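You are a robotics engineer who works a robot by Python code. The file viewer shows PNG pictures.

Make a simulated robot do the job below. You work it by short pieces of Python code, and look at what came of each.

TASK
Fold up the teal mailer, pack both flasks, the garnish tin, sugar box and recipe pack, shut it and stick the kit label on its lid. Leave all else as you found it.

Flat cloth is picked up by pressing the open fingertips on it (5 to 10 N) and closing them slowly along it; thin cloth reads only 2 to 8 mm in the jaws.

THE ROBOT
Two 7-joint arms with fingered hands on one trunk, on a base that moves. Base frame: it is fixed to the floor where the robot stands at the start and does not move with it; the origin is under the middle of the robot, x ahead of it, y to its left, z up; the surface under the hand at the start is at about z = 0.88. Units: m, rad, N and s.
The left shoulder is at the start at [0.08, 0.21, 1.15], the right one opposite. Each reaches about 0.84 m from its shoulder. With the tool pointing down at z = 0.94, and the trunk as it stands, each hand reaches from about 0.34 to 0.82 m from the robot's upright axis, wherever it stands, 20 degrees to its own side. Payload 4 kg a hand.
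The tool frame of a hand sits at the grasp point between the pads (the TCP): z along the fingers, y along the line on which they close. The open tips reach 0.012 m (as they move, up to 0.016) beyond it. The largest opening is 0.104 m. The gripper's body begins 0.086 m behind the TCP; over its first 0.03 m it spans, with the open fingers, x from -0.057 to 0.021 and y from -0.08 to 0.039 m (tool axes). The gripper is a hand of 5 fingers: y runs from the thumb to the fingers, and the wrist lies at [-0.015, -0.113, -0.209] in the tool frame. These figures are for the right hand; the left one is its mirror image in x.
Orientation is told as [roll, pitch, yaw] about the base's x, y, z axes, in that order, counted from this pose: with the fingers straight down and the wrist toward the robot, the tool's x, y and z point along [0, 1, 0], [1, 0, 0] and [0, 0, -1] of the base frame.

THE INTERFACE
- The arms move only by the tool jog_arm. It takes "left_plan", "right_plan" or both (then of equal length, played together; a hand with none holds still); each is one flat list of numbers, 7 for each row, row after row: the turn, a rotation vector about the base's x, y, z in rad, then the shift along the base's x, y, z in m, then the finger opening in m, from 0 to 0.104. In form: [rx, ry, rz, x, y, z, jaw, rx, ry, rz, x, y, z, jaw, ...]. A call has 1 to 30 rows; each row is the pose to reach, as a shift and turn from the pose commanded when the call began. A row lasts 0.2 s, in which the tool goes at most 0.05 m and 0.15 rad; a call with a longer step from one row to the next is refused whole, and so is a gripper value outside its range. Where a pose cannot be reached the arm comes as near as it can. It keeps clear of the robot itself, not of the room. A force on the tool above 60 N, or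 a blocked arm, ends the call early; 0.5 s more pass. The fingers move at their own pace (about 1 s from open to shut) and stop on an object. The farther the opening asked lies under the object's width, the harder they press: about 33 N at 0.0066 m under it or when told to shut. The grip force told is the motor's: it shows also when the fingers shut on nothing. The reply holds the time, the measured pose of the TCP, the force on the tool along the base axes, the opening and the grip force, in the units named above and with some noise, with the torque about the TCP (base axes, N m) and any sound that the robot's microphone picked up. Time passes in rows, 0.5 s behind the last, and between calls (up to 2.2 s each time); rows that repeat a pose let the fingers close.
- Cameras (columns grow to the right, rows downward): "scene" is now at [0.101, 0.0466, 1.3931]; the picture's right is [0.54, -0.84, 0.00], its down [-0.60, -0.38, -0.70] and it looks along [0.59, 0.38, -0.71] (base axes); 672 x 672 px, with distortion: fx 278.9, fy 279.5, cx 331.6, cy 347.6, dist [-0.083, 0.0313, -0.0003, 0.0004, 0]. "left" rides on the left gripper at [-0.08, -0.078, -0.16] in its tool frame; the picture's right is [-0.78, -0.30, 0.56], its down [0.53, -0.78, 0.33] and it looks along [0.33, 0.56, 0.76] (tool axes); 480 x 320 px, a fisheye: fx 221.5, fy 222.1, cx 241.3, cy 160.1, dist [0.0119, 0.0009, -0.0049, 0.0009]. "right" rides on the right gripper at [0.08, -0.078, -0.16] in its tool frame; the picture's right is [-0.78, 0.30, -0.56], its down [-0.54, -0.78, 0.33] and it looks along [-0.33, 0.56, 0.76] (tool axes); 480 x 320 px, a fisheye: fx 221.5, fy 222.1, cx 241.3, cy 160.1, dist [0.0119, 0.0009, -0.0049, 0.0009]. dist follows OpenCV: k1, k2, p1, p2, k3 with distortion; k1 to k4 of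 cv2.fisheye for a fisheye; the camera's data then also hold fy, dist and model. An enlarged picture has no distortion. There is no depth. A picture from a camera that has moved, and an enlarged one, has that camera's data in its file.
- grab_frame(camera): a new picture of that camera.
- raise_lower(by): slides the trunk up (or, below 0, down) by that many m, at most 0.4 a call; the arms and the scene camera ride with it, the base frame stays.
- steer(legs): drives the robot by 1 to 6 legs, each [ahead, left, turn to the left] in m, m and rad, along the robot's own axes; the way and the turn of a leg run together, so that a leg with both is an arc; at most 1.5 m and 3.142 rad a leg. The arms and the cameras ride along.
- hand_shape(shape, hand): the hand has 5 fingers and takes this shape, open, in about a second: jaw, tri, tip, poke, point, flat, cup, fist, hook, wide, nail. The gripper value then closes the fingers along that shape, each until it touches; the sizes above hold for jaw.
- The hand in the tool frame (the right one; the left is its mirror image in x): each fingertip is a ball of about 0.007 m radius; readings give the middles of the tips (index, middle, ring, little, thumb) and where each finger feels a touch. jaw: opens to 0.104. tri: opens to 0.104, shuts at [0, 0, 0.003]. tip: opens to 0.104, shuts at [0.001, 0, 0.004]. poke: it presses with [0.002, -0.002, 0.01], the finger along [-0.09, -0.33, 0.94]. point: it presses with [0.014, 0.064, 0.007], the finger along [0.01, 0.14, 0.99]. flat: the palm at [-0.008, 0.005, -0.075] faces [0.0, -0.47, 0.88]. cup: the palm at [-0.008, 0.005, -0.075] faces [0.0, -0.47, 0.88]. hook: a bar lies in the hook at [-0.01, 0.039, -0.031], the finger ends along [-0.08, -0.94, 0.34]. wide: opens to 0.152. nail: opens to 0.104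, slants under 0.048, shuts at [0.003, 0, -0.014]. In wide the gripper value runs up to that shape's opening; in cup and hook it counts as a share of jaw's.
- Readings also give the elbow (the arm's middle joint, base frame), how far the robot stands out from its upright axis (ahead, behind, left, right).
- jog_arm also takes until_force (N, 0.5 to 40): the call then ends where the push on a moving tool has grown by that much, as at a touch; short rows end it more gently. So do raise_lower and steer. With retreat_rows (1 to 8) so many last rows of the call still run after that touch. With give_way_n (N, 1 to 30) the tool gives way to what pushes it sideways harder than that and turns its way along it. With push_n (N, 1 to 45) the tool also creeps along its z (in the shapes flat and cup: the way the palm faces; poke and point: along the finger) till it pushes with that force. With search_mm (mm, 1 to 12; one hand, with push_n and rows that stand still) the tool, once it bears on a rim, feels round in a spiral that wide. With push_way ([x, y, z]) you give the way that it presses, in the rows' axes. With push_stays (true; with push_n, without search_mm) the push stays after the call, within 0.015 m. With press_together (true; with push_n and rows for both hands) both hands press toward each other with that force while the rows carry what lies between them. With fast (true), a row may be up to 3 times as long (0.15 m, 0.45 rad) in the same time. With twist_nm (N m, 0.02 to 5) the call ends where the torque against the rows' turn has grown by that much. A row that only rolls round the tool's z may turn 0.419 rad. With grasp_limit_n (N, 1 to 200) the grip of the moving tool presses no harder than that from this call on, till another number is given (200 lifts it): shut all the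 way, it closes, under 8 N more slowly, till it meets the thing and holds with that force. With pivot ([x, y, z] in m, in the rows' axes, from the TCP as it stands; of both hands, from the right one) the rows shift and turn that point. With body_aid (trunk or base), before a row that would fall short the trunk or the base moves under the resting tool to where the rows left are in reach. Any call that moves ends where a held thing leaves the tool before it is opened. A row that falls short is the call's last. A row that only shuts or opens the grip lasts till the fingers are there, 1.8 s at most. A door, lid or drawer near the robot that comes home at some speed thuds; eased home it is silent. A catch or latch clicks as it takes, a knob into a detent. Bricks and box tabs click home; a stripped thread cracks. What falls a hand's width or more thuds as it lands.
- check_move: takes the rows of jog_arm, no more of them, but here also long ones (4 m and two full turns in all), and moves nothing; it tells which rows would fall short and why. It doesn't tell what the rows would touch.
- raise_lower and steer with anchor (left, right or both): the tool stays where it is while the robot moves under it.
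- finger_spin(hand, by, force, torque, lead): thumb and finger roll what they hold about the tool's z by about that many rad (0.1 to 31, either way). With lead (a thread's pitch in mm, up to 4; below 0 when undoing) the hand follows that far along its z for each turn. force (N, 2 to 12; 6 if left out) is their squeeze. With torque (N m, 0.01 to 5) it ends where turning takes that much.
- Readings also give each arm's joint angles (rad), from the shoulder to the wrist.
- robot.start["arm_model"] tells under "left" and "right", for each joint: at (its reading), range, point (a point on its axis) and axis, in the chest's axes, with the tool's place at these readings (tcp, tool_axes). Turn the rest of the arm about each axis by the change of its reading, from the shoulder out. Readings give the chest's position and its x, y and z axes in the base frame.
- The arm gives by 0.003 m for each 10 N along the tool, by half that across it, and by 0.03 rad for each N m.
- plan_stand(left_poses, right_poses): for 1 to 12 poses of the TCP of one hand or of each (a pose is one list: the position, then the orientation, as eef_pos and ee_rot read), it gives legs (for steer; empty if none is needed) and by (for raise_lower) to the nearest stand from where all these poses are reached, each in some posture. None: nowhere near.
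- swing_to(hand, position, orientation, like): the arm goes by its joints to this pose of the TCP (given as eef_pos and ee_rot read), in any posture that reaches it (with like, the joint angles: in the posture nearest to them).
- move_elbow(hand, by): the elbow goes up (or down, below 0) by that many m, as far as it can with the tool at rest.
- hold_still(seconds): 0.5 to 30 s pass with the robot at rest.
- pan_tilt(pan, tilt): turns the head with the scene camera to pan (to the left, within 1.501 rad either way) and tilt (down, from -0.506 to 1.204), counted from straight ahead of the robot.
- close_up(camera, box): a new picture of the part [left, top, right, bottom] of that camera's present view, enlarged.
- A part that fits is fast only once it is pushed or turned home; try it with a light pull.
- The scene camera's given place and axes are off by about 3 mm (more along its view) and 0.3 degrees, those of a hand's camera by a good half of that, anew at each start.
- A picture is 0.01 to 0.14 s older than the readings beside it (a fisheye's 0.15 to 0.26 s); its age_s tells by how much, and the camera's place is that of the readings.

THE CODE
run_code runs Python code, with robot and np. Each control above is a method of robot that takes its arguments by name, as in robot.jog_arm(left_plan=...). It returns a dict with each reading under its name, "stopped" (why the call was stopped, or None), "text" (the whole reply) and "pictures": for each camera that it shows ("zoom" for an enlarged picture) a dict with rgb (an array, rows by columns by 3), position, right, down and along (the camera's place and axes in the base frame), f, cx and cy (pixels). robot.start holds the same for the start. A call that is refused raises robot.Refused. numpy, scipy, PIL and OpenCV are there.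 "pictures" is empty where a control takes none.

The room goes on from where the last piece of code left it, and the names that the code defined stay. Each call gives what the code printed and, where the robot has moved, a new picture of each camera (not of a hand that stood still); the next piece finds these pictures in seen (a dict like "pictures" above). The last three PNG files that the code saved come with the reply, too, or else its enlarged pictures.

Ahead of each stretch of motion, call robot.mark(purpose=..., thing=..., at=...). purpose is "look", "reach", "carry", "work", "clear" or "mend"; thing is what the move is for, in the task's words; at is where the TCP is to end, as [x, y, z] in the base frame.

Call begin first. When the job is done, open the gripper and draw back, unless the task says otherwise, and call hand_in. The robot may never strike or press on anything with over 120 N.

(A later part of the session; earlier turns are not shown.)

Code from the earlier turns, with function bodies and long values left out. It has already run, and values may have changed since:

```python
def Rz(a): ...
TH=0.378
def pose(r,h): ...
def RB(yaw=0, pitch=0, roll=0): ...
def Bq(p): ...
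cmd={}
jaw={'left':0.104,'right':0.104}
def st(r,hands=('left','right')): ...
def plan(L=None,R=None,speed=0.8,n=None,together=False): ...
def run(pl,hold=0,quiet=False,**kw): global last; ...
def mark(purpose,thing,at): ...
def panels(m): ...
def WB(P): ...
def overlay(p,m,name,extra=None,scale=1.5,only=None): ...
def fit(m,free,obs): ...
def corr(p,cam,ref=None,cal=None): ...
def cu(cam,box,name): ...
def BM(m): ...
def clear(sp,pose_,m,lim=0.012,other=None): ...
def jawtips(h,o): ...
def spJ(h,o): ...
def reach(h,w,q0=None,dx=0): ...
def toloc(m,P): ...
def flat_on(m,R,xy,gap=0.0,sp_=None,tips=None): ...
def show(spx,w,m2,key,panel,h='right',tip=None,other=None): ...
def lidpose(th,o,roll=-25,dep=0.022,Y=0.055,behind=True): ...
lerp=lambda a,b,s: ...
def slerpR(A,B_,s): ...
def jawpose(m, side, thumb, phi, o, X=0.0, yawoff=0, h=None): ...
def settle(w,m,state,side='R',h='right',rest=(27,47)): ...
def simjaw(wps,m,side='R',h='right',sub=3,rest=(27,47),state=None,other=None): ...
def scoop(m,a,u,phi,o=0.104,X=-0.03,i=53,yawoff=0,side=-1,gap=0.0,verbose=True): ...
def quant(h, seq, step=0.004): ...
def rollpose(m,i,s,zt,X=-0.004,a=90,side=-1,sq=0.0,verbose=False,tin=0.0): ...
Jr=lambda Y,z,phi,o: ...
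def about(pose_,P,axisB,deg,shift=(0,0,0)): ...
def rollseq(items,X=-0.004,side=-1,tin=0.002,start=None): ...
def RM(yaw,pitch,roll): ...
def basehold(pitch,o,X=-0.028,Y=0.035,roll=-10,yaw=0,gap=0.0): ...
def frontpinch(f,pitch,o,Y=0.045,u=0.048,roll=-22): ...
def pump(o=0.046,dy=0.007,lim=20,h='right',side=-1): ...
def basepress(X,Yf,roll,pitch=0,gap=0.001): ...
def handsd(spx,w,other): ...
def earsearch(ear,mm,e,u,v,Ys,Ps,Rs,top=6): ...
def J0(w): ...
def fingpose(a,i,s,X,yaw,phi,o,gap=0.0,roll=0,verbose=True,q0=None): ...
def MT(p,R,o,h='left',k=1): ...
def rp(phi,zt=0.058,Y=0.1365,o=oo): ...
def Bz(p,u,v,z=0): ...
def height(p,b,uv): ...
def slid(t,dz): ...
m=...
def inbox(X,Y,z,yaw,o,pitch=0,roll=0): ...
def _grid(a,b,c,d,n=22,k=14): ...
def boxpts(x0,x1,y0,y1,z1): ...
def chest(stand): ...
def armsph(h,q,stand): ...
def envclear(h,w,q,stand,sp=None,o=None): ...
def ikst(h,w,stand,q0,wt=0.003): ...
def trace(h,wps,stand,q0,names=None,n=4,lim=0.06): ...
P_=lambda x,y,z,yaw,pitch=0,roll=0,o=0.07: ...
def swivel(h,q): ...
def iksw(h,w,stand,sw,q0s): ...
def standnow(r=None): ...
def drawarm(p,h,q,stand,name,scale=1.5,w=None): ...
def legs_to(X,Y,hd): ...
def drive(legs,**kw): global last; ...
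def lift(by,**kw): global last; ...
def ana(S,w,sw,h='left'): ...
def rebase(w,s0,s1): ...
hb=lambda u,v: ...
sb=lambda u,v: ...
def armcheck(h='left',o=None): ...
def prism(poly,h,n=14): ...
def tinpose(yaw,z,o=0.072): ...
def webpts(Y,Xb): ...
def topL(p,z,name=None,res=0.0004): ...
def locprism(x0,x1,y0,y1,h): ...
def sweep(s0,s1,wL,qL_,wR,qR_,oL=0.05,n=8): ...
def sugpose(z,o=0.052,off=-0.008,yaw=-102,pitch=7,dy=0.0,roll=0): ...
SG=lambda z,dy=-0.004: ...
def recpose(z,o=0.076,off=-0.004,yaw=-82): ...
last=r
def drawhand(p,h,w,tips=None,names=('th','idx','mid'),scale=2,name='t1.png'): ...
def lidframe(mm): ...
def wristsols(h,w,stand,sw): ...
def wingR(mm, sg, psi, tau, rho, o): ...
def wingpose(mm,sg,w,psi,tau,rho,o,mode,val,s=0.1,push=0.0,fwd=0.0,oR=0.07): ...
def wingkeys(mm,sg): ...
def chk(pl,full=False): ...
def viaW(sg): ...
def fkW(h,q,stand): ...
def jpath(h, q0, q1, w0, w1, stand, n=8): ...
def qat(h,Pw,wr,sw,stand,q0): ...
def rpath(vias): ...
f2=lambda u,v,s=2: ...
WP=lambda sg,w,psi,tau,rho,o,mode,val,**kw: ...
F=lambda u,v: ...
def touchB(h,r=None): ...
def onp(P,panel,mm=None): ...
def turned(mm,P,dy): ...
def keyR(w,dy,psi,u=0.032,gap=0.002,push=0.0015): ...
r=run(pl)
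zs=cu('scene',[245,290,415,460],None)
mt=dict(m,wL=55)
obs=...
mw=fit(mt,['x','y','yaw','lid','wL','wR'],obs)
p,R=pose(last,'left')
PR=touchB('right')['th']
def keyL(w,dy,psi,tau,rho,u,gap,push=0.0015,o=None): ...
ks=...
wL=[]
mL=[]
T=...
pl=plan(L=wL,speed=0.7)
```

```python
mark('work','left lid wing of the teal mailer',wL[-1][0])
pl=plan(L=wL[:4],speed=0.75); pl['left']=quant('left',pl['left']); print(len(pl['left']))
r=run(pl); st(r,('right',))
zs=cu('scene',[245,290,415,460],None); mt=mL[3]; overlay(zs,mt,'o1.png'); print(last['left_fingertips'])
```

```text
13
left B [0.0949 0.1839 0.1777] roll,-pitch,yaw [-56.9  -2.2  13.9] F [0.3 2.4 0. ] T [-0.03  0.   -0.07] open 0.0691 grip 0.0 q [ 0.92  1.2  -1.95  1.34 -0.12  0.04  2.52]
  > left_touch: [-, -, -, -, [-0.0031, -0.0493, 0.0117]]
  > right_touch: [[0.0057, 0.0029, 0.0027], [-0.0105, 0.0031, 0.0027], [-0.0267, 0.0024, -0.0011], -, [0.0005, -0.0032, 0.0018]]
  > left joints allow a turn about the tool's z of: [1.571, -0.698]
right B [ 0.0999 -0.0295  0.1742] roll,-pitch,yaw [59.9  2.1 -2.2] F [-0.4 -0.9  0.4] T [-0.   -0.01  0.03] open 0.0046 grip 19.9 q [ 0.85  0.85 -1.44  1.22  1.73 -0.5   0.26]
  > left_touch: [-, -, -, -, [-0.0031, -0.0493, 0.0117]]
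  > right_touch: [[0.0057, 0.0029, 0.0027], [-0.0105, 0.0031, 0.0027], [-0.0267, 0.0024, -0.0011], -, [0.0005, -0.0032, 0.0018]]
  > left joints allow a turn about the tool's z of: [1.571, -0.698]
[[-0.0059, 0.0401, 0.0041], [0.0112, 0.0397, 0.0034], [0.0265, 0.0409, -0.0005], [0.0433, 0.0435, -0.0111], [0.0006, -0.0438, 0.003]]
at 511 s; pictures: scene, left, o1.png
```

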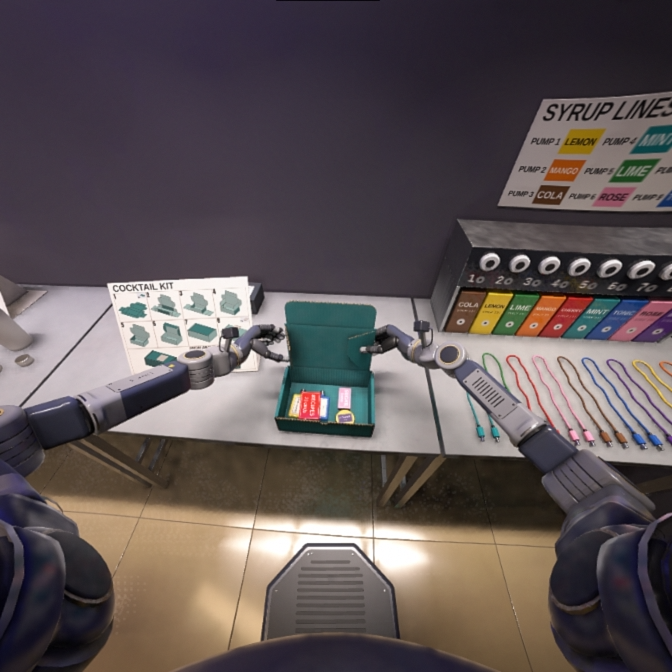

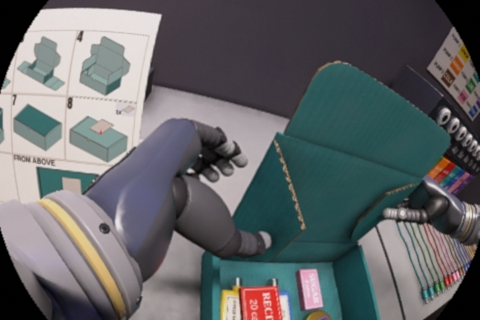

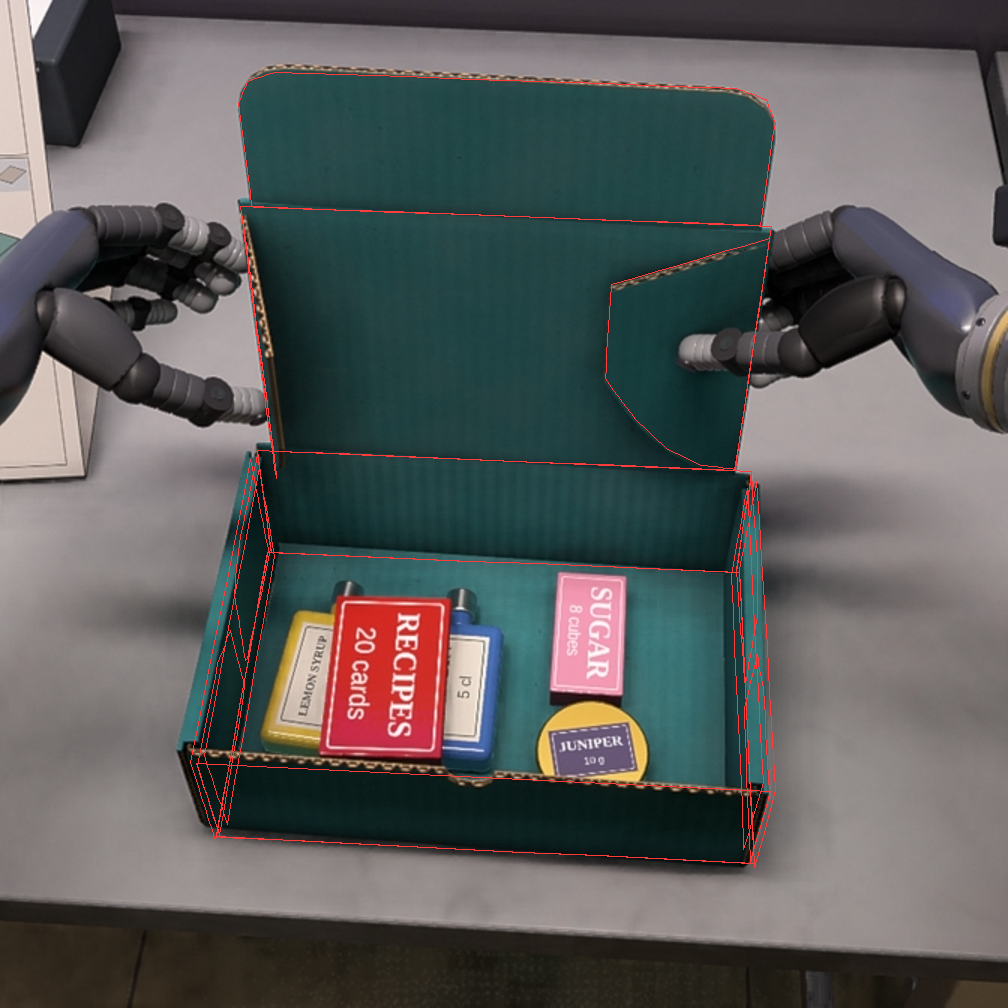

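```python
obs=[(zs,'lid',1,F(239,200)),(zs,'lid',2,F(775,227)),(zs,'f',1,F(764,792)),(zs,'f',2,F(187,750)),(zs,'wL',6,F(243,214)),(zs,'wL',5,F(270,355)),(zs,'wL',4,F(283,447)),(zs,'wR',5,F(611,287)),(zs,'wR',4,F(605,376)),(zs,'b',2,F(752,473)),(zs,'b',1,F(257,445))]
mw=fit(dict(m,wL=104),['x','y','yaw','lid','wL','wR'],obs); m.update(mw)
p,R=pose(last,'left'); T=Bq(p+np.array(last['left_fingertips'])@R.T)
print({k:onp(v,'wL').round(4) for k,v in touchB('left').items()}, onp(T[4],'wL'), [onp(t,'lid').round(4) for t in T], jaw)
ks=[(116,0.2,90,30,0,0.054,0.004,None),(130,0.4,93,30,0,0.053,0.0,None),(145,0.6,93,30,0,0.052,-0.001,None),(160,0.8,93,30,0,0.051,-0.002,None)]
wL=[];mL=[]
for w,dy,psi,tau,rho,u,g,o in ks:
    wp,mm=keyL(w,dy,psi,tau,rho,u,g,o=o); wL.append(wp); mL.append(mm)
    T=Bq(wp[0]+jawtips('left',wp[2])@wp[1].T)
    print(w,np.round(Bq(wp[0]),4),round(wp[2],4),clear(spJ('left',wp[2]),wp[:2],mm),[onp(t,'lid',mm).round(3).tolist() for t in T[[0,1,2,4]]])
```

```text
{'x': 0.0085, 'y': 0.0646, 'yaw': -2.1264, 'lid': 1.3771, 'wL': 108.3994, 'wR': 173.3804} res [ 2.1  0.1 -2.2  0.8 -2.  -0.2  1.6  1.8  0.5 -1.   0.4  0.1 -0.2  1.5 -0.1 -1.5 -0.3  1.5 -0.5 -0.7  0.7 -1.6]
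{'th': array([ 0.0635, -0.0853, -0.0009])} [ 0.0578 -0.0874 -0.0101] [array([ 0.103 ,  0.1271, -0.0225]), array([ 0.0889,  0.1367, -0.0212]), array([ 0.0781,  0.1483, -0.0205]), array([ 0.0698,  0.1665, -0.0191]), array([0.0874, 0.1083, 0.058 ])] {'left': 0.0657446595960701, 'right': 0.0}
116 [0.0911 0.1666 0.1761] 0.0505 lid:idxT 3 wL:thT -3 [[0.099, 0.102, -0.013], [0.084, 0.11, -0.013], [0.071, 0.122, -0.013], [0.09, 0.099, 0.052]]
130 [0.0912 0.1531 0.1757] 0.04 lid:idxT -1 wL:thT -3 [[0.098, 0.087, -0.009], [0.083, 0.095, -0.009], [0.071, 0.107, -0.01], [0.09, 0.088, 0.046]]
145 [0.0945 0.1427 0.1751] 0.03 lid:idxT -2 wL:thT -2 [[0.097, 0.076, -0.008], [0.082, 0.084, -0.008], [0.07, 0.096, -0.01], [0.09, 0.078, 0.037]]
160 [0.0988 0.135  0.1743] 0.0175 lid:idxT -3 wL:thT -2 [[0.097, 0.068, -0.007], [0.082, 0.077, -0.007], [0.07, 0.088, -0.008], [0.09, 0.07, 0.025]]
at 511 s; pictures: none, as the robot has not moved
```

```python
ks=[(116,0.2,90,30,0,0.055,0.008,None),(130,0.4,93,30,0,0.054,0.002,None),(145,0.6,93,30,0,0.053,-0.001,None),(160,0.8,93,30,0,0.052,-0.002,None)]
wL=[];mL=[]
for w,dy,psi,tau,rho,u,g,o in ks:
    wp,mm=keyL(w,dy,psi,tau,rho,u,g,o=o); wL.append(wp); mL.append(mm)
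mark('work','left lid wing of the teal mailer',wL[-1][0])
pl=plan(L=wL,n=9); pl['left']=quant('left',pl['left']); print([round(w[2],4) for w in pl['left']])
r=run(pl,hold=1); st(r,('right',))
zs=cu('scene',[245,290,415,460],None); mt=mL[3]; overlay(zs,mt,'o1.png'); print(last['left_fingertips'])
```

```text
[0.0657, 0.0657, 0.059, 0.059, 0.0483, 0.0391, 0.03, 0.0218, 0.0175]
left B [0.0999 0.1345 0.1733] roll,-pitch,yaw [-59.7   1.9   1.4] F [-0.7  0.9  0.3] T [-0.02 -0.01 -0.02] open 0.0282 grip 5.2 q [ 0.72  1.23 -1.96  1.13 -0.12  0.32  2.62]
  > left_touch: [-, -, [0.0264, 0.0134, -0.0002], [0.0422, 0.0138, -0.012], [-0.001, -0.0126, 0.0051]]
  > right_touch: [[0.0049, 0.0034, 0.0043], [-0.0098, 0.0016, 0.0029], [-0.0268, 0.0019, -0.0009], -, [-0.0005, -0.0038, 0.0018]]
  > left joints allow a turn about the tool's z of: [1.047, -0.524]
right B [ 0.1    -0.0297  0.1743] roll,-pitch,yaw [59.9  2.2 -2.1] F [ 0.3 -1.2  0.2] T [ 0.01 -0.02 -0.01] open 0.005 grip 19.9 q [ 0.85  0.85 -1.44  1.22  1.73 -0.5   0.26]
  > left_touch: [-, -, [0.0264, 0.0134, -0.0002], [0.0422, 0.0138, -0.012], [-0.001, -0.0126, 0.0051]]
  > right_touch: [[0.0049, 0.0034, 0.0043], [-0.0098, 0.0016, 0.0029], [-0.0268, 0.0019, -0.0009], -, [-0.0005, -0.0038, 0.0018]]
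  > left joints allow a turn about the tool's z of: [1.047, -0.524]
[[-0.0053, 0.02, 0.0033], [0.0111, 0.0203, 0.0026], [0.0277, 0.0189, 0.0], [0.0419, 0.0203, -0.0123], [-0.0001, -0.0188, 0.0022]]
at 514 s; pictures: scene, left, o1.png
```

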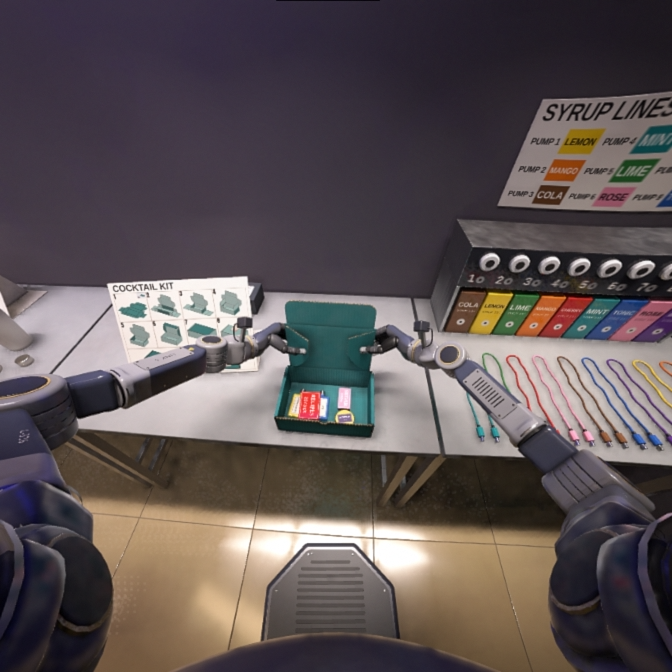

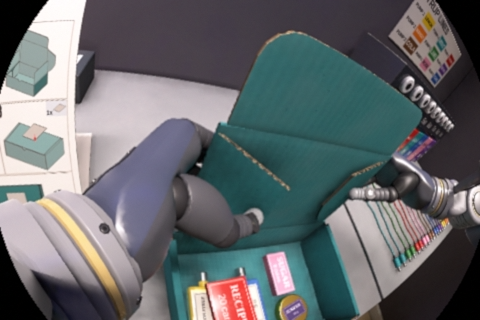

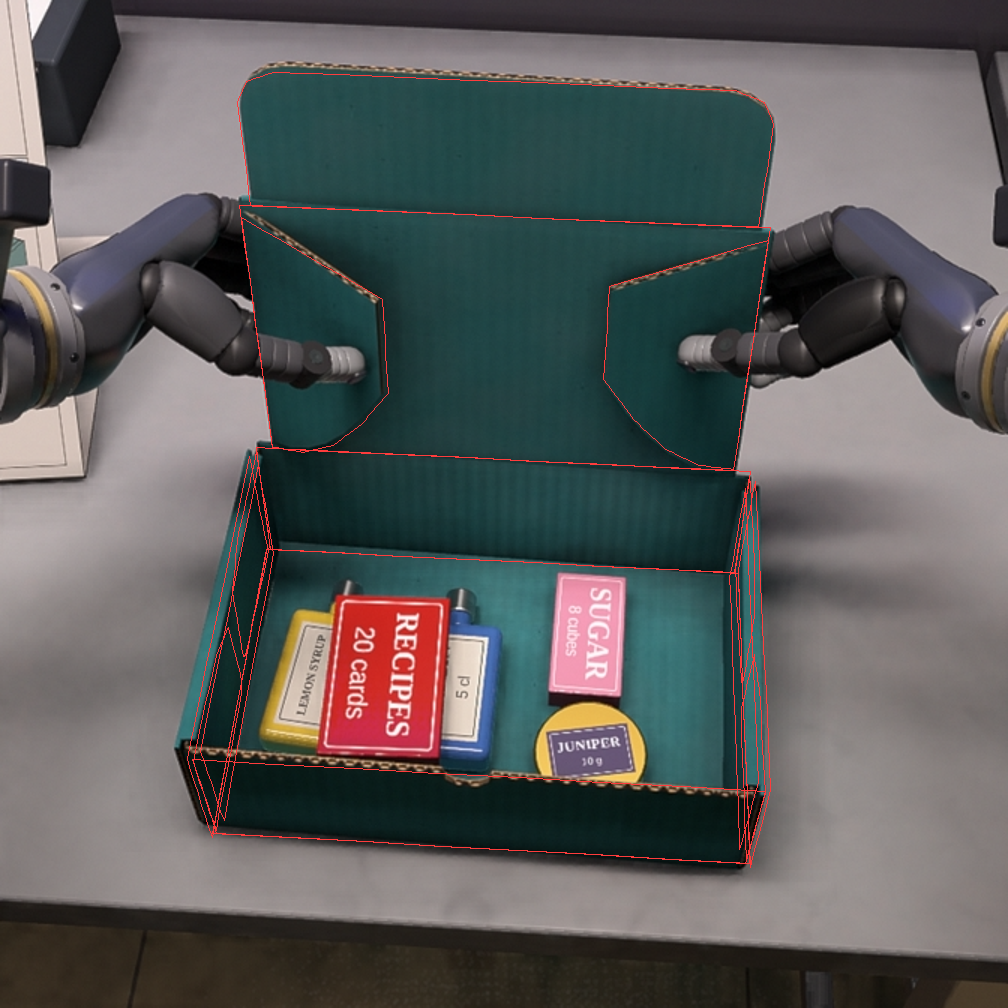

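```python
obs=[(zs,'lid',1,F(239,198)),(zs,'lid',2,F(775,227)),(zs,'f',1,F(762,793)),(zs,'f',2,F(184,747)),(zs,'wL',6,F(243,211)),(zs,'wL',5,F(378,301)),(zs,'wL',4,F(384,394)),(zs,'wR',5,F(611,287)),(zs,'wR',4,F(605,376)),(zs,'b',2,F(752,473)),(zs,'b',1,F(257,443))]
mw=fit(dict(m,wL=155),['x','y','yaw','lid','wL','wR'],obs); m.update(mw)
def tuckR(mm,th,yaw=0,roll=0): return RB(mm['yaw']+yaw,th,roll)
def tuckpose(mm,dl,be,th,o,mode,val,push=0.0,Y=0.0,yaw=0.0):
    mm=dict(mm,lid=dl+90-mm['b'],tuck=be); M=panels(mm)['tuck'][0]; R=tuckR(mm,th,yaw); RBm=Rz(-TH)@R
    tt=jawtips('right',o)[4]; Yv=BM(mm)[:3,1]; C=M[:3,3]+Yv*Y; t=M[:3,0]; no=-M[:3,2]
    if mode=='edge':
        pt=tt+np.array([0,-0.0115,-val]); P=C+t*0.071+no*0.0015*min(be/30,1)
    else:
        pt=tt; P=C+t*val+no*0.0095
    H=panels(mm)['lid'][0][:3,3]+Yv*Y; e=(H-P)/np.linalg.norm(H-P)
    return (WB(P+e*push-RBm@pt),R,o),mm
mo=dict(m,wL=93,wR=104)
d0=m['lid']+m['b']-90; print(d0)
print((Rz(-TH)@tuckR(m,70)).round(2))
TK=[(d0,0,70,0.07,'edge',0.026,-0.015),(d0,0,70,0.07,'edge',0.026,0.002),(1,8,70,0.07,'edge',0.026,0.008),(1,25,70,0.07,'edge',0.026,0.012),(6,42,70,0.07,'edge',0.026,0.006),(15,54,68,0.07,'edge',0.026,0.002),(22,68,52,0.07,'face',0.044,0.002),(24,86,28,0.07,'face',0.041,0.002),(27,102,6,0.05,'face',0.038,0.002),(45,106,14,0.048,'face',0.038,0.002),(70,106,28,0.048,'face',0.038,0.002)]
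for yw in (0,20):
    ws=[]
    for k in TK:
        wp,mm=tuckpose(mo,*k,yaw=yw); ws.append(wp); T=Bq(wp[0]+jawtips('right',wp[2])@wp[1].T)
        if yw==0: print(k[:3],Bq(wp[0]).round(3),clear(spJ('right',wp[2]),wp[:2],mm),onp(T[0],'lid',mm).round(3))
    trace('right',ws,standnow(),[0.73,0.13,-1.18,1.54,-1.45,-0.96,2.19])
print([ (j['range']) for j in robot.start['arm_model']['right']['joints']] if 'joints' in robot.start['arm_model']['right'] else robot.start['arm_model']['right'])
```

```text
{'x': 0.0092, 'y': 0.0649, 'yaw': -2.4741, 'lid': 1.4001, 'wL': 156.1907, 'wR': 173.2935} res [ 2.3  0.4 -2.3  1.1 -2.4 -0.6  2.3  2.1  0.7 -0.   0.1 -0.2  0.   0.3 -0.3 -1.4 -0.5  1.5 -0.7 -0.4  0.8 -1.5]
-5.306600000000003
[[ 0.04  0.34  0.94]
 [ 1.   -0.01 -0.04]
 [ 0.    0.94 -0.34]]
(-5.306600000000003, 0, 70) [0.163 0.058 0.368]  [ 0.33   0.006 -0.051]
(-5.306600000000003, 0, 70) [0.161 0.058 0.351] tuck:th 3 [ 0.313  0.006 -0.051]
(1, 8, 70) [0.127 0.06  0.345] tuck:th -2 [ 0.301  0.006 -0.051]
(1, 25, 70) [0.109 0.061 0.335] tuck:th -6 [ 0.291  0.006 -0.032]
(6, 42, 70) [0.074 0.062 0.325] tuck:th -0 [ 0.281  0.006 -0.021]
(15, 54, 68) [0.036 0.064 0.301] tuck:thT 1 [ 0.26   0.006 -0.024]
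(22, 68, 52) [0.022 0.064 0.271] tuck:thT -2 [ 0.223  0.006 -0.037]
(24, 86, 28) [0.031 0.064 0.241] tuck:thT -2 [ 0.173  0.006 -0.045]
(27, 102, 6) [0.026 0.064 0.21 ] lid:midT 11 tuck:thT -2 [ 0.133  0.006 -0.022]
(45, 106, 14) [-0.007  0.066  0.174] lid:midT 5 tuck:thT -2 [ 0.121  0.006 -0.015]
(70, 106, 28) [-0.032  0.067  0.115] lid:midT -3 tuck:thT -2 [ 0.112  0.006 -0.007]
0 True [ 0.09  0.76 -1.08  1.32 -1.17 -1.01  1.59] elb [-0.23 -0.2   0.28] d 0.45 {'boxH': 19}
1 True [ 0.09  0.74 -1.1   1.29 -1.21 -1.02  1.64] elb [-0.23 -0.2   0.27] d 0.45 {'boxH': 2}
2 True [ 0.13  0.66 -1.14  1.4  -1.25 -1.06  1.59] elb [-0.25 -0.2   0.26] d 0.43 {'boxH': -1}
3 True [ 0.15  0.6  -1.17  1.44 -1.29 -1.08  1.59] elb [-0.26 -0.21  0.25] d 0.42 {'boxH': 15}
4 True [ 0.18  0.51 -1.22  1.52 -1.36 -1.12  1.57] elb [-0.29 -0.21  0.23] d 0.41 {'boxH': 49}
5 True [ 0.23  0.39 -1.3   1.59 -1.43 -1.15  1.55] elb [-0.32 -0.21  0.22] d 0.39 {}
6 True [ 0.18  0.37 -1.21  1.7  -1.09 -1.2   1.29] elb [-0.33 -0.2   0.22] d 0.37 {}
7 True [ 0.05  0.56 -1.    1.7  -0.5  -1.41  1.03] elb [-0.28 -0.19  0.24] d 0.37 {'boxH': 38}
8 True [-0.03  0.7  -0.82  1.56 -0.08 -1.58  0.9 ] elb [-0.24 -0.17  0.26] d 0.40 {'boxH': 33}
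9 True [ 0.03  0.48 -0.96  1.66 -0.35 -1.46  1.  ] elb [-0.3  -0.19  0.23] d 0.37 {}
10 True [ 0.16  0.16 -1.12  1.58 -0.89 -1.15  1.25] elb [-0.39 -0.19  0.2 ] d 0.39 {'boxH': 15}
0 True [ 0.34  0.77 -1.21  1.41 -1.2  -0.59  1.79] elb [-0.24 -0.25  0.28] d 0.43 {'boxH': 18}
1 True [ 0.35  0.75 -1.23  1.38 -1.28 -0.6   1.86] elb [-0.24 -0.25  0.27] d 0.44 {'boxH': 2}
2 True [ 0.41  0.66 -1.28  1.49 -1.28 -0.62  1.79] elb [-0.27 -0.25  0.26] d 0.41 {'boxH': 0}
3 True [ 0.45  0.6  -1.32  1.54 -1.33 -0.64  1.78] elb [-0.28 -0.25  0.25] d 0.40 {'boxH': 16}
4 True [ 0.54  0.5  -1.41  1.63 -1.4  -0.65  1.75] elb [-0.31 -0.25  0.23] d 0.38 {'boxH': 51}
5 True [ 0.7   0.37 -1.57  1.7  -1.47 -0.65  1.71] elb [-0.35 -0.25  0.22] d 0.37 {}
6 True [ 0.71  0.43 -1.6   1.83 -0.86 -0.76  1.22] elb [-0.34 -0.26  0.23] d 0.33 {'boxH': 58}
7 True [ 0.43  0.72 -1.37  1.79 -0.13 -1.12  0.95] elb [-0.25 -0.26  0.27] d 0.34 {'boxH': 34}
8 True [ 0.27  0.89 -1.21  1.6   0.33 -1.34  0.8 ] elb [-0.21 -0.24  0.31] d 0.39 {'boxH': 31}
9 True [ 0.41  0.69 -1.4   1.73  0.02 -1.22  0.91] elb [-0.26 -0.26  0.26] d 0.36 {'boxH': 56}
10 True [ 0.76  0.44 -1.83  1.69 -0.58 -0.91  1.2 ] elb [-0.34 -0.27  0.23] d 0.37 {'boxH': 15}
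{'at': [-0.28187, 1.18822, -0.52465, 1.26693, 0.12287, -1.83661, 0.7011], 'range': [[-1.8675, 1.8675], [-1.15192, 2.16421], [-2.56563, 2.56563], [0.03491, 2.56563], [-2.86234, 2.86234], [-2.00713, 2.00713], [-3.00197, 3.00197]], 'point': [[0.0776, -0.2126, 0.0698], [0.0777, -0.2124, -0.0002], [0.158, -0.1891, -0.0336], [0.3419, -0.1462, -0.1276], [0.367, -0.0881, -0.0527], [0.4544, 0.0385, 0.0813], [0.4967, 0.0387, 0.0255]], 'axis': [[0.002, 0.0021, -1.0], [0.2781, -0.9606, -0.0015], [0.8918, 0.2588, -0.3711], [0.4194, -0.7803, 0.4639], [0.4286, 0.6207, 0.6565], [0.5143, -0.7651, 0.3875], [0.6042, 0.0025, -0.7969]], 'slides': [False, False, False, False, False, False, False], 'tcp': [0.5685, 0.0541, -0.1276], 'tool_axes': [[-0.0004, 1.0, 0.0028], [1.0, 0.0004, 0.0029], [0.0029, 0.0028, -1.0]]}
at 514 s; pictures: none, as the robot has not moved
```

```python
p,R=pose(last,'right'); T=Bq(p+np.array(last['right_fingertips'])@R.T)
print(onp(T[4],'wR').round(4),[onp(t,'lid').round(4) for t in T]); uR=onp(T[4],'wR')[0]
def keyR2(w,psi,u,gap,push=0.0,o=None):
    mm=dict(m,wR=w)
    for oo in ([o] if o else np.arange(0.0,0.075,0.0005)):
        wp=wingpose(mm,-1,w,psi,30,0,oo,'face',u,s=0.089,push=push)
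        T=Bq(wp[0]+jawtips('right',oo)@wp[1].T)
        if -onp(T[0],'lid',mm)[2]>=0.0085+gap: break
    return wp,mm
rel=[keyR2(155,97,uR,0.001),keyR2(132,96,uR,0.004),keyR2(110,93,uR,0.012),keyR2(100,85,uR,0,push=-0.018,o=0.064)]
for wp,mm in rel: print(Bq(wp[0]).round(4),round(wp[2],4),clear(spJ('right',wp[2]),wp[:2],mm))
mo=dict(m,wR=104)
hov=tuckpose(mo,d0,0,70,0.07,'edge',0.026,-0.018)[0]
Ra=rel[-1][0][1]
wR=[r_[0] for r_ in rel]+[(WB([0.112,-0.105,0.255]),slerpR(Ra,hov[1],0.35),0.07),(WB([0.14,-0.075,0.352]),slerpR(Ra,hov[1],0.7),0.07),(WB([0.158,0.0,0.38]),slerpR(Ra,hov[1],0.95),0.07),hov]
pl=plan(R=wR,speed=0.8); print(len(pl['right']))
for w in pl['right']: print(Bq(w[0]).round(3),round(w[2],3),clear(spJ('right',w[2]),w[:2],mo,lim=0.02,other=(spJ('left',0.028),cmd['left'])))
print(chk(pl)); trace('right',wR,standnow(),last['right_joint angles'])
```

```text
[ 0.0283  0.0903 -0.01  ] [array([ 0.0964, -0.0846, -0.0039]), array([ 0.0831, -0.0932, -0.0034]), array([ 0.0712, -0.1054, -0.005 ]), array([ 0.0638, -0.1222, -0.0033]), array([ 0.0903, -0.09  ,  0.0133])]
[ 0.0994 -0.0362  0.1728] 0.015 lid:idxT -0 wR:thT -2
[ 0.0969 -0.0457  0.1732] 0.025 lid:idxT 3 wR:thT -1
[ 0.0987 -0.058   0.1733] 0.0355 lid:idxT 11 wR:thT -2
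[ 0.1108 -0.0876  0.1727] 0.064 
20
[ 0.1   -0.032  0.173] 0.007 lid:idxT -4 wR:th -8
[ 0.099 -0.038  0.173] 0.018 lid:idxT 1 wR:th -8
[ 0.098 -0.054  0.173] 0.032 lid:idxT 8 wR:thT -7
[ 0.106 -0.076  0.173] 0.051 wR:thT 10
[ 0.111 -0.09   0.173] 0.064 wR:thT 19
[ 0.111 -0.096  0.184] 0.066 
[ 0.111 -0.1    0.204] 0.067 
[ 0.111 -0.103  0.227] 0.068 
[ 0.112 -0.105  0.25 ] 0.07 
[ 0.115 -0.104  0.271] 0.07 
[ 0.121 -0.1    0.295] 0.07 
[ 0.128 -0.093  0.319] 0.07 
[ 0.135 -0.084  0.34 ] 0.07 tuck:thT 19
[ 0.141 -0.072  0.354] 0.07 tuck:thT 15
[ 0.146 -0.054  0.366] 0.07 tuck:thT 17
[ 0.152 -0.03   0.376] 0.07 
[ 0.157 -0.003  0.38 ] 0.07 
[0.161 0.022 0.378] 0.07 
[0.162 0.044 0.374] 0.07 
[0.163 0.058 0.371] 0.07 
every row is in reach
0 True [ 0.85  0.83 -1.41  1.2   1.77 -0.54  0.19] elb [-0.29 -0.34  0.29] d 0.47 {'boxH': 0}
1 True [ 0.89  0.83 -1.43  1.22  1.75 -0.54  0.21] elb [-0.3  -0.35  0.29] d 0.47 {'boxH': 2}
2 True [ 0.93  0.83 -1.46  1.25  1.7  -0.49  0.28] elb [-0.3  -0.36  0.3 ] d 0.46 {'boxH': 10}
3 True [ 1.    0.86 -1.54  1.3   1.53 -0.38  0.52] elb [-0.31 -0.37  0.3 ] d 0.45 {'boxH': 26}
4 True [ 1.02  0.58 -1.26  1.67  0.39 -0.56  0.92] elb [-0.35 -0.31  0.24] d 0.37 {'boxH': 37}
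5 True [ 0.62  0.56 -1.01  1.74 -0.44 -0.68  1.15] elb [-0.31 -0.27  0.24] d 0.36 {'boxH': 15}
6 True [ 0.27  0.65 -1.01  1.52 -1.08 -0.84  1.45] elb [-0.26 -0.23  0.25] d 0.41 {'boxH': 29}
7 True [ 0.07  0.74 -1.02  1.32 -1.2  -0.98  1.57] elb [-0.23 -0.19  0.27] d 0.45 {'boxH': 21}
at 514 s; pictures: scene, left
```

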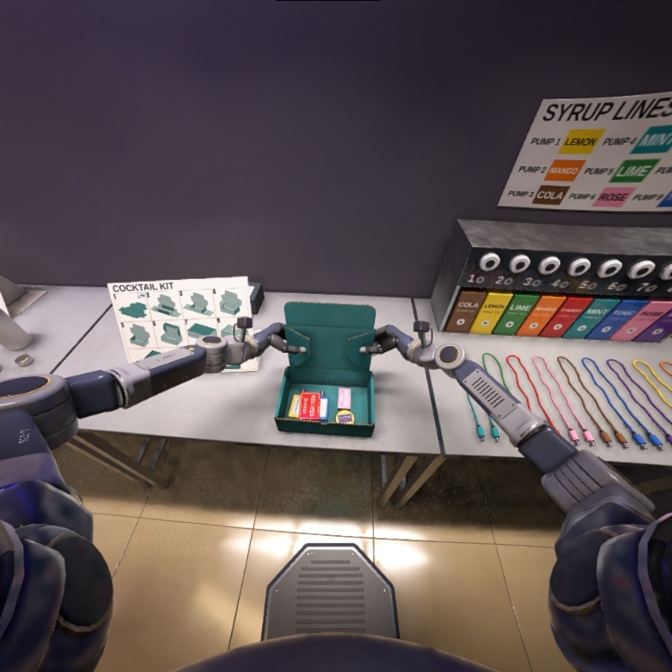

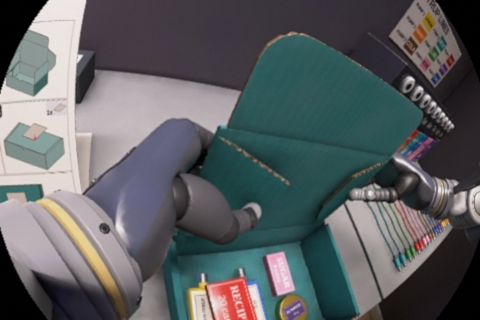

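```python
a=plan(R=wR[:3],n=6)['right']
save=(cmd['right'],jaw['right']); cmd['right']=a[-1][:2]; jaw['right']=a[-1][2]
wR2=list(wR[3:]); wR2[2]=(WB([0.14,-0.08,0.356]),wR2[2][1],0.07)
b=plan(R=wR2,speed=0.85)['right']; cmd['right'],jaw['right']=save
seq=quant('right',a+b); seq[-1]=hov
print(len(seq),[round(w[2],3) for w in seq])
mark('reach','tuck flap of the teal mailer',hov[0])
r=run({'right':seq}); st(r,('left',))
zs=cu('scene',[245,290,415,460],None); mt=dict(m,wR=104); overlay(zs,mt,'o1.png')
```

```text
23 [0.004, 0.011, 0.018, 0.025, 0.032, 0.032, 0.043, 0.055, 0.065, 0.065, 0.065, 0.069, 0.069, 0.069, 0.069, 0.069, 0.069, 0.069, 0.069, 0.069, 0.069, 0.069, 0.07]
right B [0.1621 0.0606 0.3728] roll,-pitch,yaw [ -0.  -69.8  -2.7] F [-0.4 -0.4 -0.2] T [-0.   -0.01  0.  ] open 0.0668 grip 0.1 q [ 0.06  0.74 -1.02  1.33 -1.19 -0.99  1.55]
  > left_touch: [[-0.0057, 0.0077, 0.0043], [0.0107, 0.0082, 0.0036], -, -, [-0.002, -0.0101, 0.0054]]
  > right joints allow a turn about the tool's z of: [2.094, -1.745]
left B [0.0996 0.1359 0.1722] roll,-pitch,yaw [-59.7   1.9   1.5] F [-0.  -0.1  0. ] T [ 0.03 -0.01  0.03] open 0.0142 grip 1.0 q [ 0.72  1.23 -1.96  1.13 -0.12  0.32  2.62]
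  > left_touch: [[-0.0057, 0.0077, 0.0043], [0.0107, 0.0082, 0.0036], -, -, [-0.002, -0.0101, 0.0054]]
  > right joints allow a turn about the tool's z of: [2.094, -1.745]
at 520 s; pictures: scene, right, left, o1.png
```

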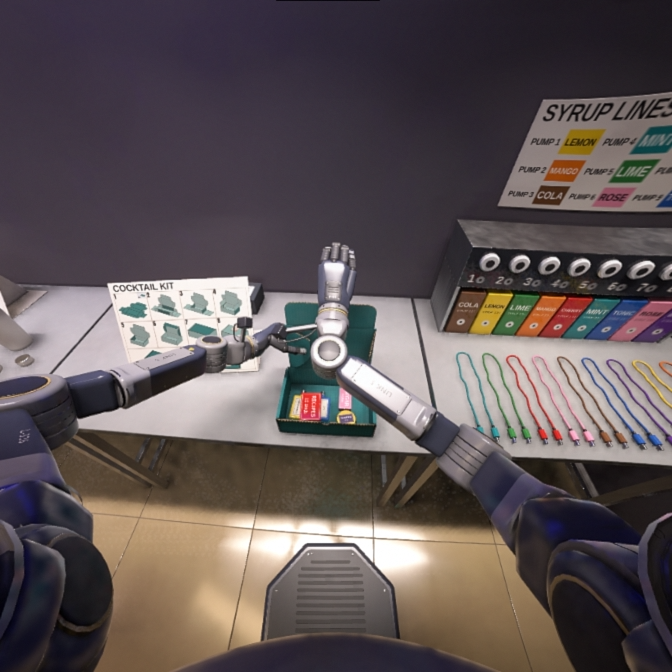

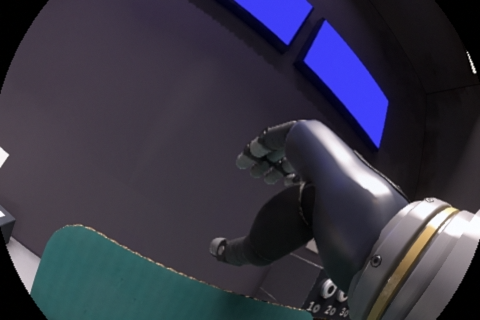

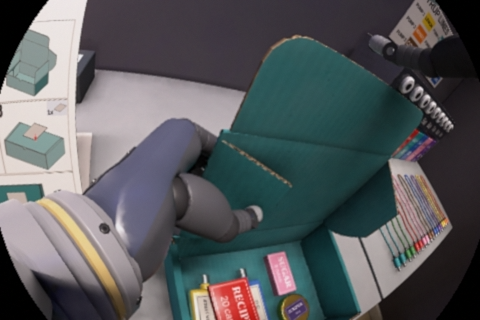

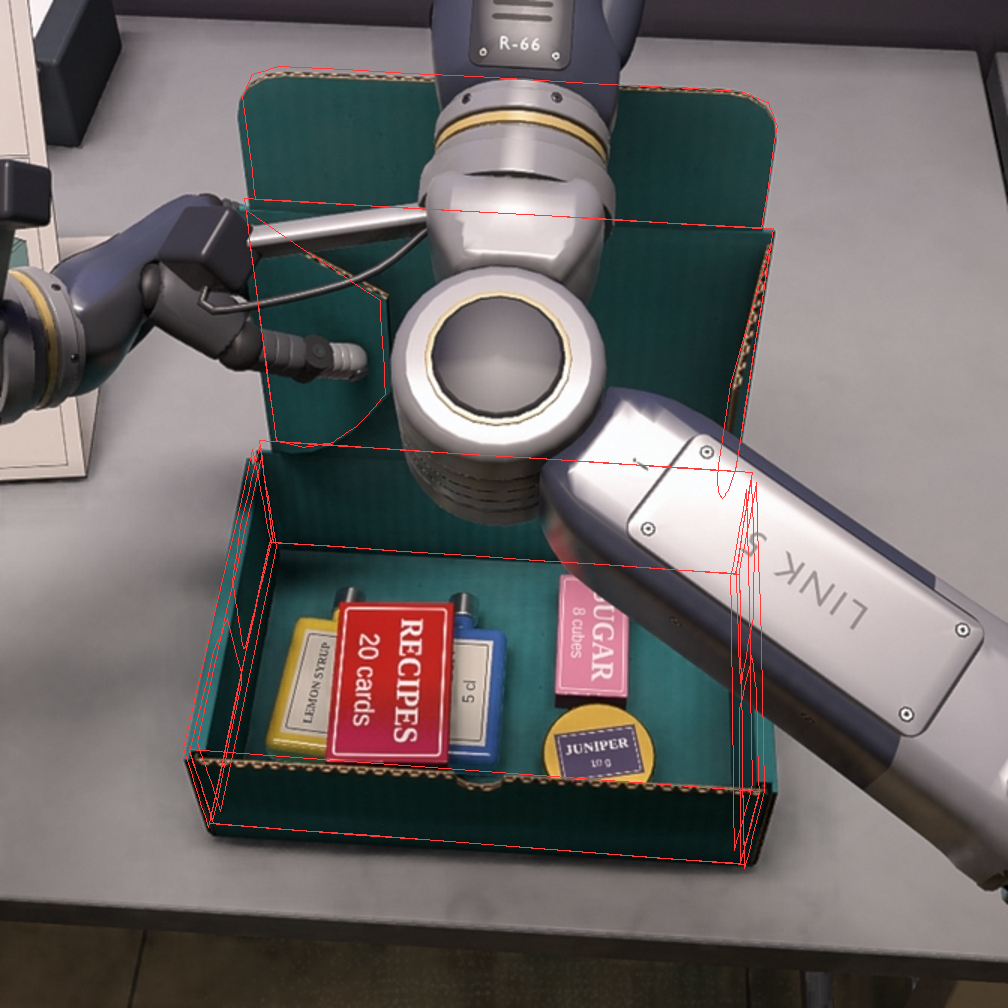

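```python
zl=cu('left',[180,60,430,310],'z1.png')
z2=cu('scene',[280,310,390,420],'z2.png')
print(last['left_fingertips'])
```

```text
[[-0.0066, 0.0156, 0.0037], [0.0112, 0.0141, 0.0031], [0.027, 0.0176, 0.0002], [0.0411, 0.0209, -0.013], [-0.0002, -0.0159, 0.0034]]
at 520 s; pictures: z1.png, z2.png
```

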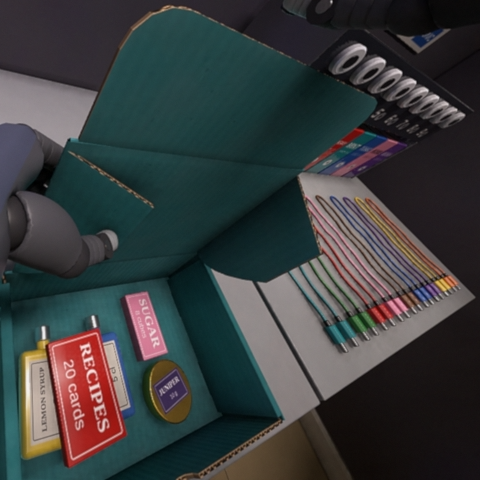

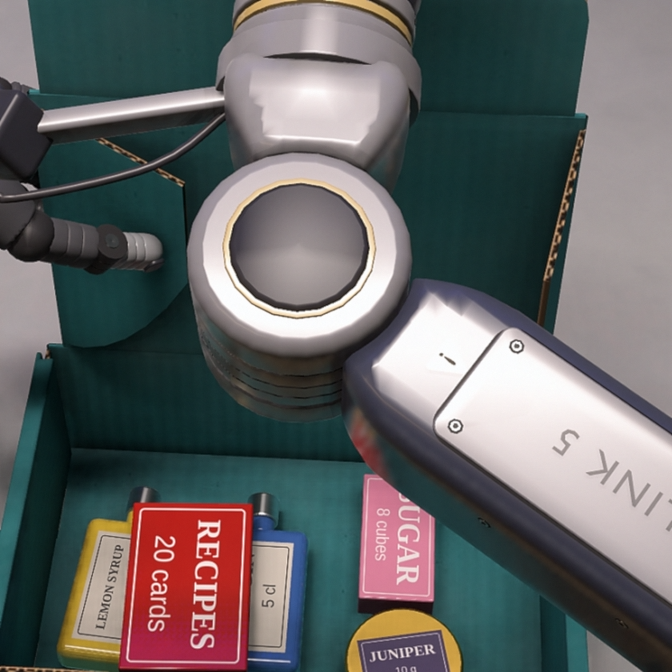

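```python
A=lambda u,v:np.array([u,v],float)
obs=[(zs,'lid',1,F(240,205)),(zs,'lid',2,F(776,230)),(zs,'f',1,F(770,789)),(zs,'f',2,F(192,759)),(zs,'b',1,F(260,450)),(z2,'wL',5,A(185,185)),(z2,'wR',5,A(546,282)),(z2,'wR',6,A(583,130)),(z2,'lid',2,A(587,116)),(z2,'b',1,A(48,345)),
 (zl,'wL',5,A(153,206)),(zl,'wL',6,A(66,149)),(zl,'wR',5,A(320,253)),(zl,'wR',4,A(266,282)),(zl,'wR',6,A(298,177))]
mw=fit(dict(m,wL=160,wR=102),['x','y','yaw','lid','wL','wR'],obs)
overlay(zl,mw,'o1.png',scale=2,only=['lid','tuck','wR','wL','b']); overlay(z2,mw,'o2.png')
p,R=pose(last,'left'); T=Bq(p+np.array(last['left_fingertips'])@R.T)
print(onp(T[4],'wL',mw).round(4),[onp(t,'lid',mw).round(4) for t in T])
```

```text
{'x': 0.0065, 'y': 0.0629, 'yaw': -1.4209, 'lid': 1.8117, 'wL': 163.413, 'wR': 103.4532} res [ 1.7  1.8 -1.4  0.9 -1.2  2.8  2.   1.  -0.7 -1.1  0.3 -1.3  0.3 -2.2  1.  -1.4 -1.  -0.1  1.5 -3.  -0.5  2.  -1.7  2.7  1.5  2.3 -1.9  2.3 -1.7 -1.4]
[ 0.05   -0.0882 -0.0084] [array([ 0.0952,  0.0696, -0.009 ]), array([ 0.08  ,  0.079 , -0.0078]), array([ 0.068 ,  0.0896, -0.0114]), array([ 0.0625,  0.1082, -0.014 ]), array([0.0882, 0.0715, 0.0223])]
at 520 s; pictures: o1.png, o2.png
```

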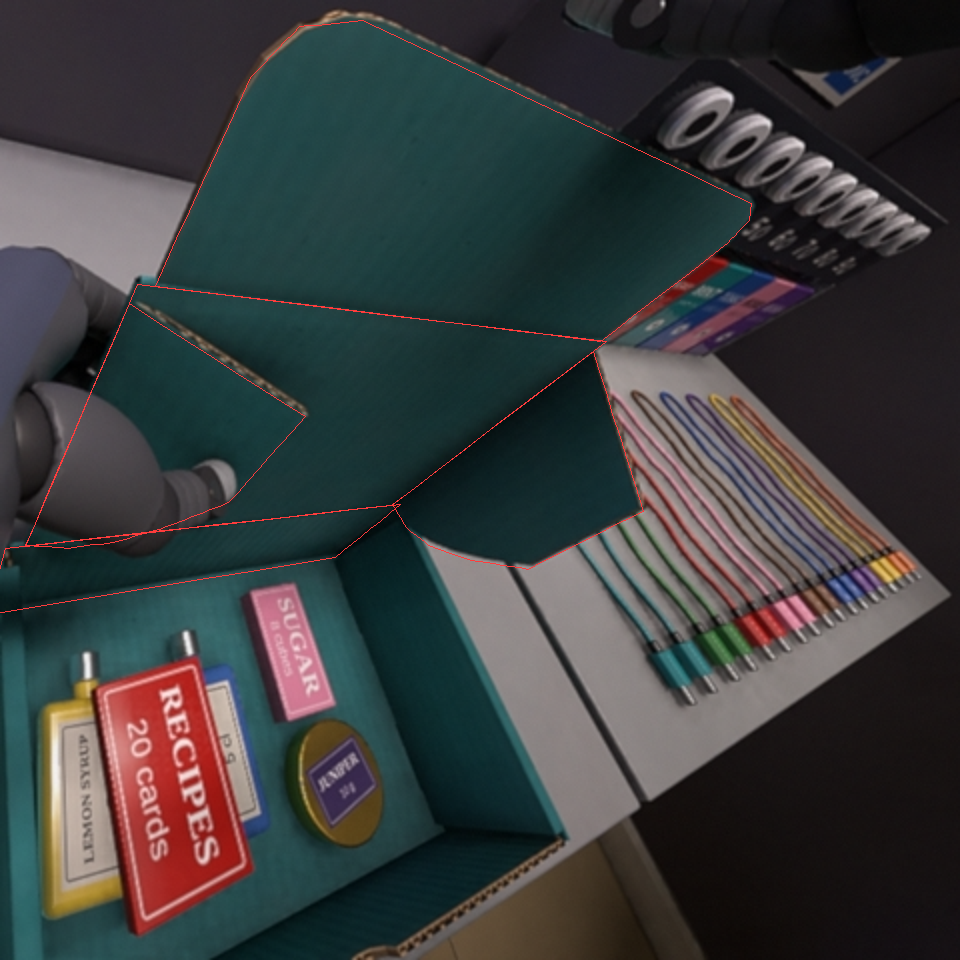

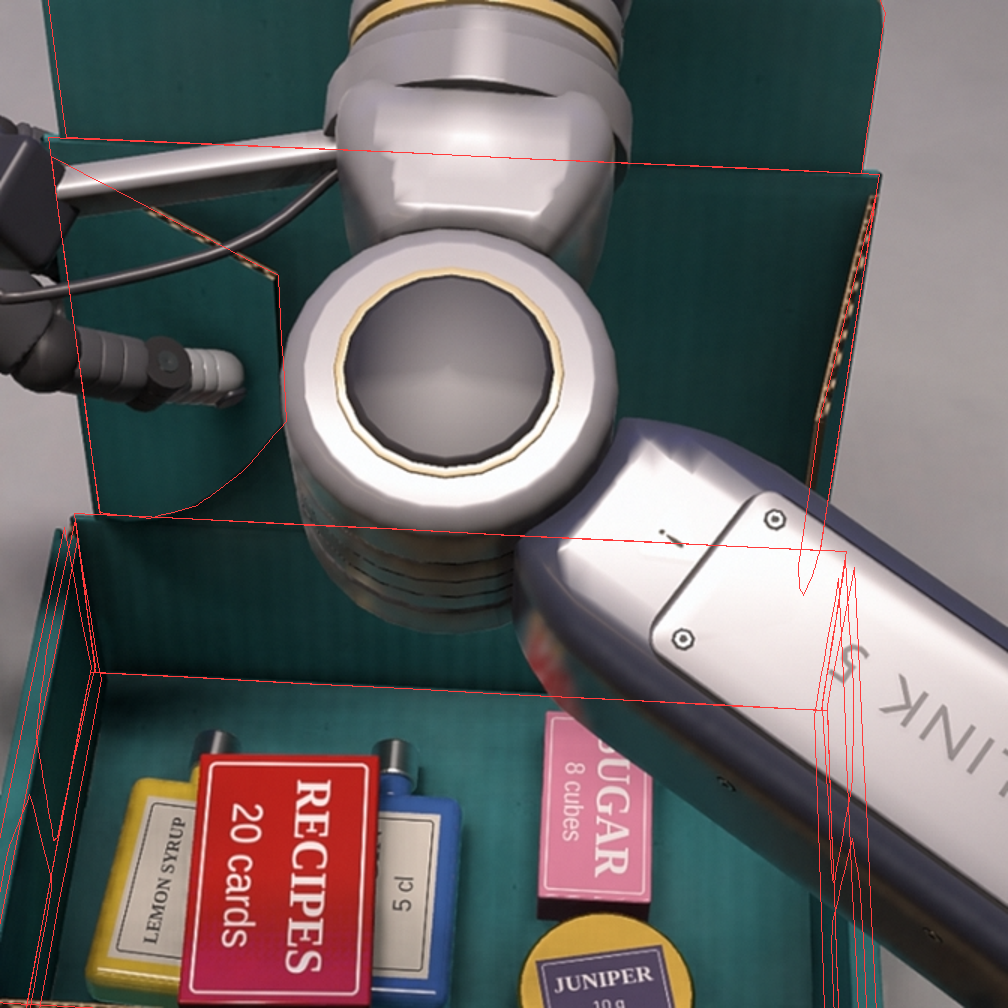

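```python
m.update(mw); uL=0.05
def keyL2(w,psi,u,gap,push=0.0,o=None):
    mm=dict(m,wL=w)
    for oo in ([o] if o else np.arange(0.0,0.075,0.0005)):
        wp=wingpose(mm,1,w,psi,30,0,oo,'face',u,s=0.088,push=push)
        T=Bq(wp[0]+jawtips('left',oo)@wp[1].T)
        if -onp(T[0],'lid',mm)[2]>=0.0085+gap: break
    return wp,mm
rel=[keyL2(145,93,uL,0.000),keyL2(125,93,uL,0.002),keyL2(105,91,uL,0.008),keyL2(92,88,uL,0,push=-0.012,o=0.064)]
for wp,mm in rel: print(Bq(wp[0]).round(4),round(wp[2],4),clear(spJ('left',wp[2]),wp[:2],mm))
Lw=(WB([0.075,0.245,0.19]),rel[-1][0][1],0.064)
wL=[r_[0] for r_ in rel]+[Lw]
a=plan(L=wL[:3],n=6)['left']
save=(cmd['left'],jaw['left']); cmd['left']=a[-1][:2]; jaw['left']=a[-1][2]
b=plan(L=wL[3:],n=5)['left']; cmd['left'],jaw['left']=save
seq=quant('left',a+b)
for w in seq: print(Bq(w[0]).round(3),round(w[2],3),clear(spJ('left',w[2]),w[:2],dict(m,wL=93),lim=0.02,other=(spJ('right',0.07),cmd['right'])))
trace('left',wL,standnow(),last['left_joint angles'])
print(chk({'left':seq}))
```

```text
[0.0934 0.1452 0.1729] 0.0295 lid:idxT -1 wL:thT -1
[0.0899 0.1599 0.1736] 0.042 lid:idxT 1 wL:thT -1
[0.0908 0.1782 0.1738] 0.0525 lid:idxT 7 wL:thT -2
[0.097  0.204  0.1736] 0.064 wL:thT 10
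[0.095 0.137 0.174] 0.018 lid:idxT -6 wL:th -9
[0.094 0.144 0.173] 0.028 lid:idxT -1 wL:th -9
[0.091 0.151 0.173] 0.035 lid:idxT -1 wL:th -8
[0.09  0.16  0.174] 0.042 lid:idxT 1 wL:th -9
[0.09  0.171 0.174] 0.049 lid:idxT 4 wL:th -7
[0.089 0.178 0.174] 0.049 lid:idxT 3 wL:th -6
[0.095 0.19  0.174] 0.057 lid:idxT 15 wL:thT -1
[0.097 0.206 0.174] 0.064 wL:thT 13
[0.094 0.221 0.177] 0.064 
[0.084 0.236 0.184] 0.064 
[0.075 0.245 0.19 ] 0.064 
0 True [ 0.76  1.21 -1.95  1.13 -0.13  0.35  2.6 ] elb [-0.25  0.47  0.4 ] d 0.48 {'boxH': -1}
1 True [ 0.8   1.22 -1.96  1.14 -0.13  0.38  2.59] elb [-0.26  0.47  0.4 ] d 0.48 {'boxH': 0}
2 True [ 0.84  1.22 -1.96  1.15 -0.13  0.37  2.59] elb [-0.27  0.48  0.41] d 0.48 {'boxH': 6}
3 True [ 0.87  1.23 -1.96  1.14 -0.13  0.37  2.59] elb [-0.28  0.49  0.41] d 0.48 {'boxH': 28}
4 True [ 1.    1.28 -1.99  1.21 -0.13  0.43  2.6 ] elb [-0.31  0.51  0.42] d 0.47 {'boxH': 58}
every row is in reach
at 520 s; pictures: scene
```

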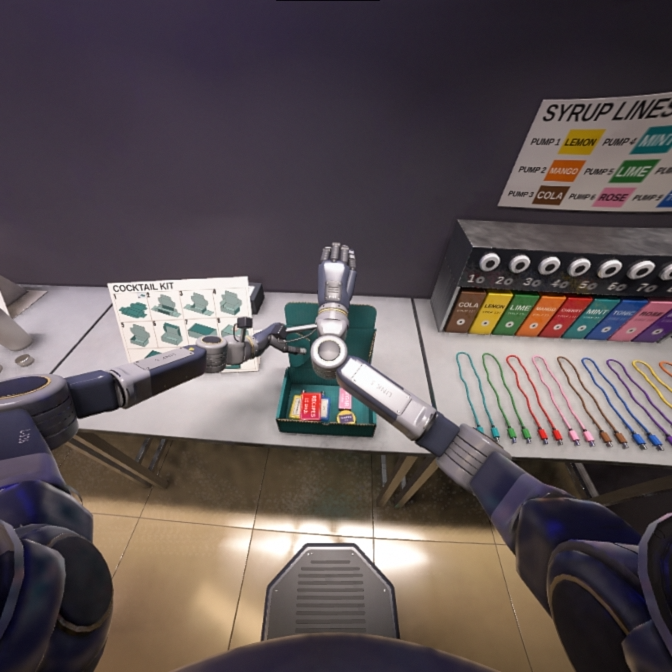

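```python
ab=a+b; js=[0.025,0.033,0.040,0.047,0.053,0.058,0.064]+[0.064]*4
seq=[(w[0],w[1],j) for w,j in zip(ab,js)]
mark('clear','left lid wing of the teal mailer',Lw[0])
r=run({'left':seq})
zs=cu('scene',[245,290,415,460],None); mt=dict(m,wL=93); overlay(zs,mt,'o1.png')
```

```text
left B [0.0739 0.2448 0.1872] roll,-pitch,yaw [-59.4   1.3   6.5] F [ 0.8 -0.5  0.5] T [-0.04 -0.02 -0.03] open 0.0629 grip 0.1 q [ 1.    1.29 -2.    1.22 -0.11  0.42  2.58]
  > left joints allow a turn about the tool's z of: [1.222, -0.524]
at 523 s; pictures: scene, left, o1.png
```

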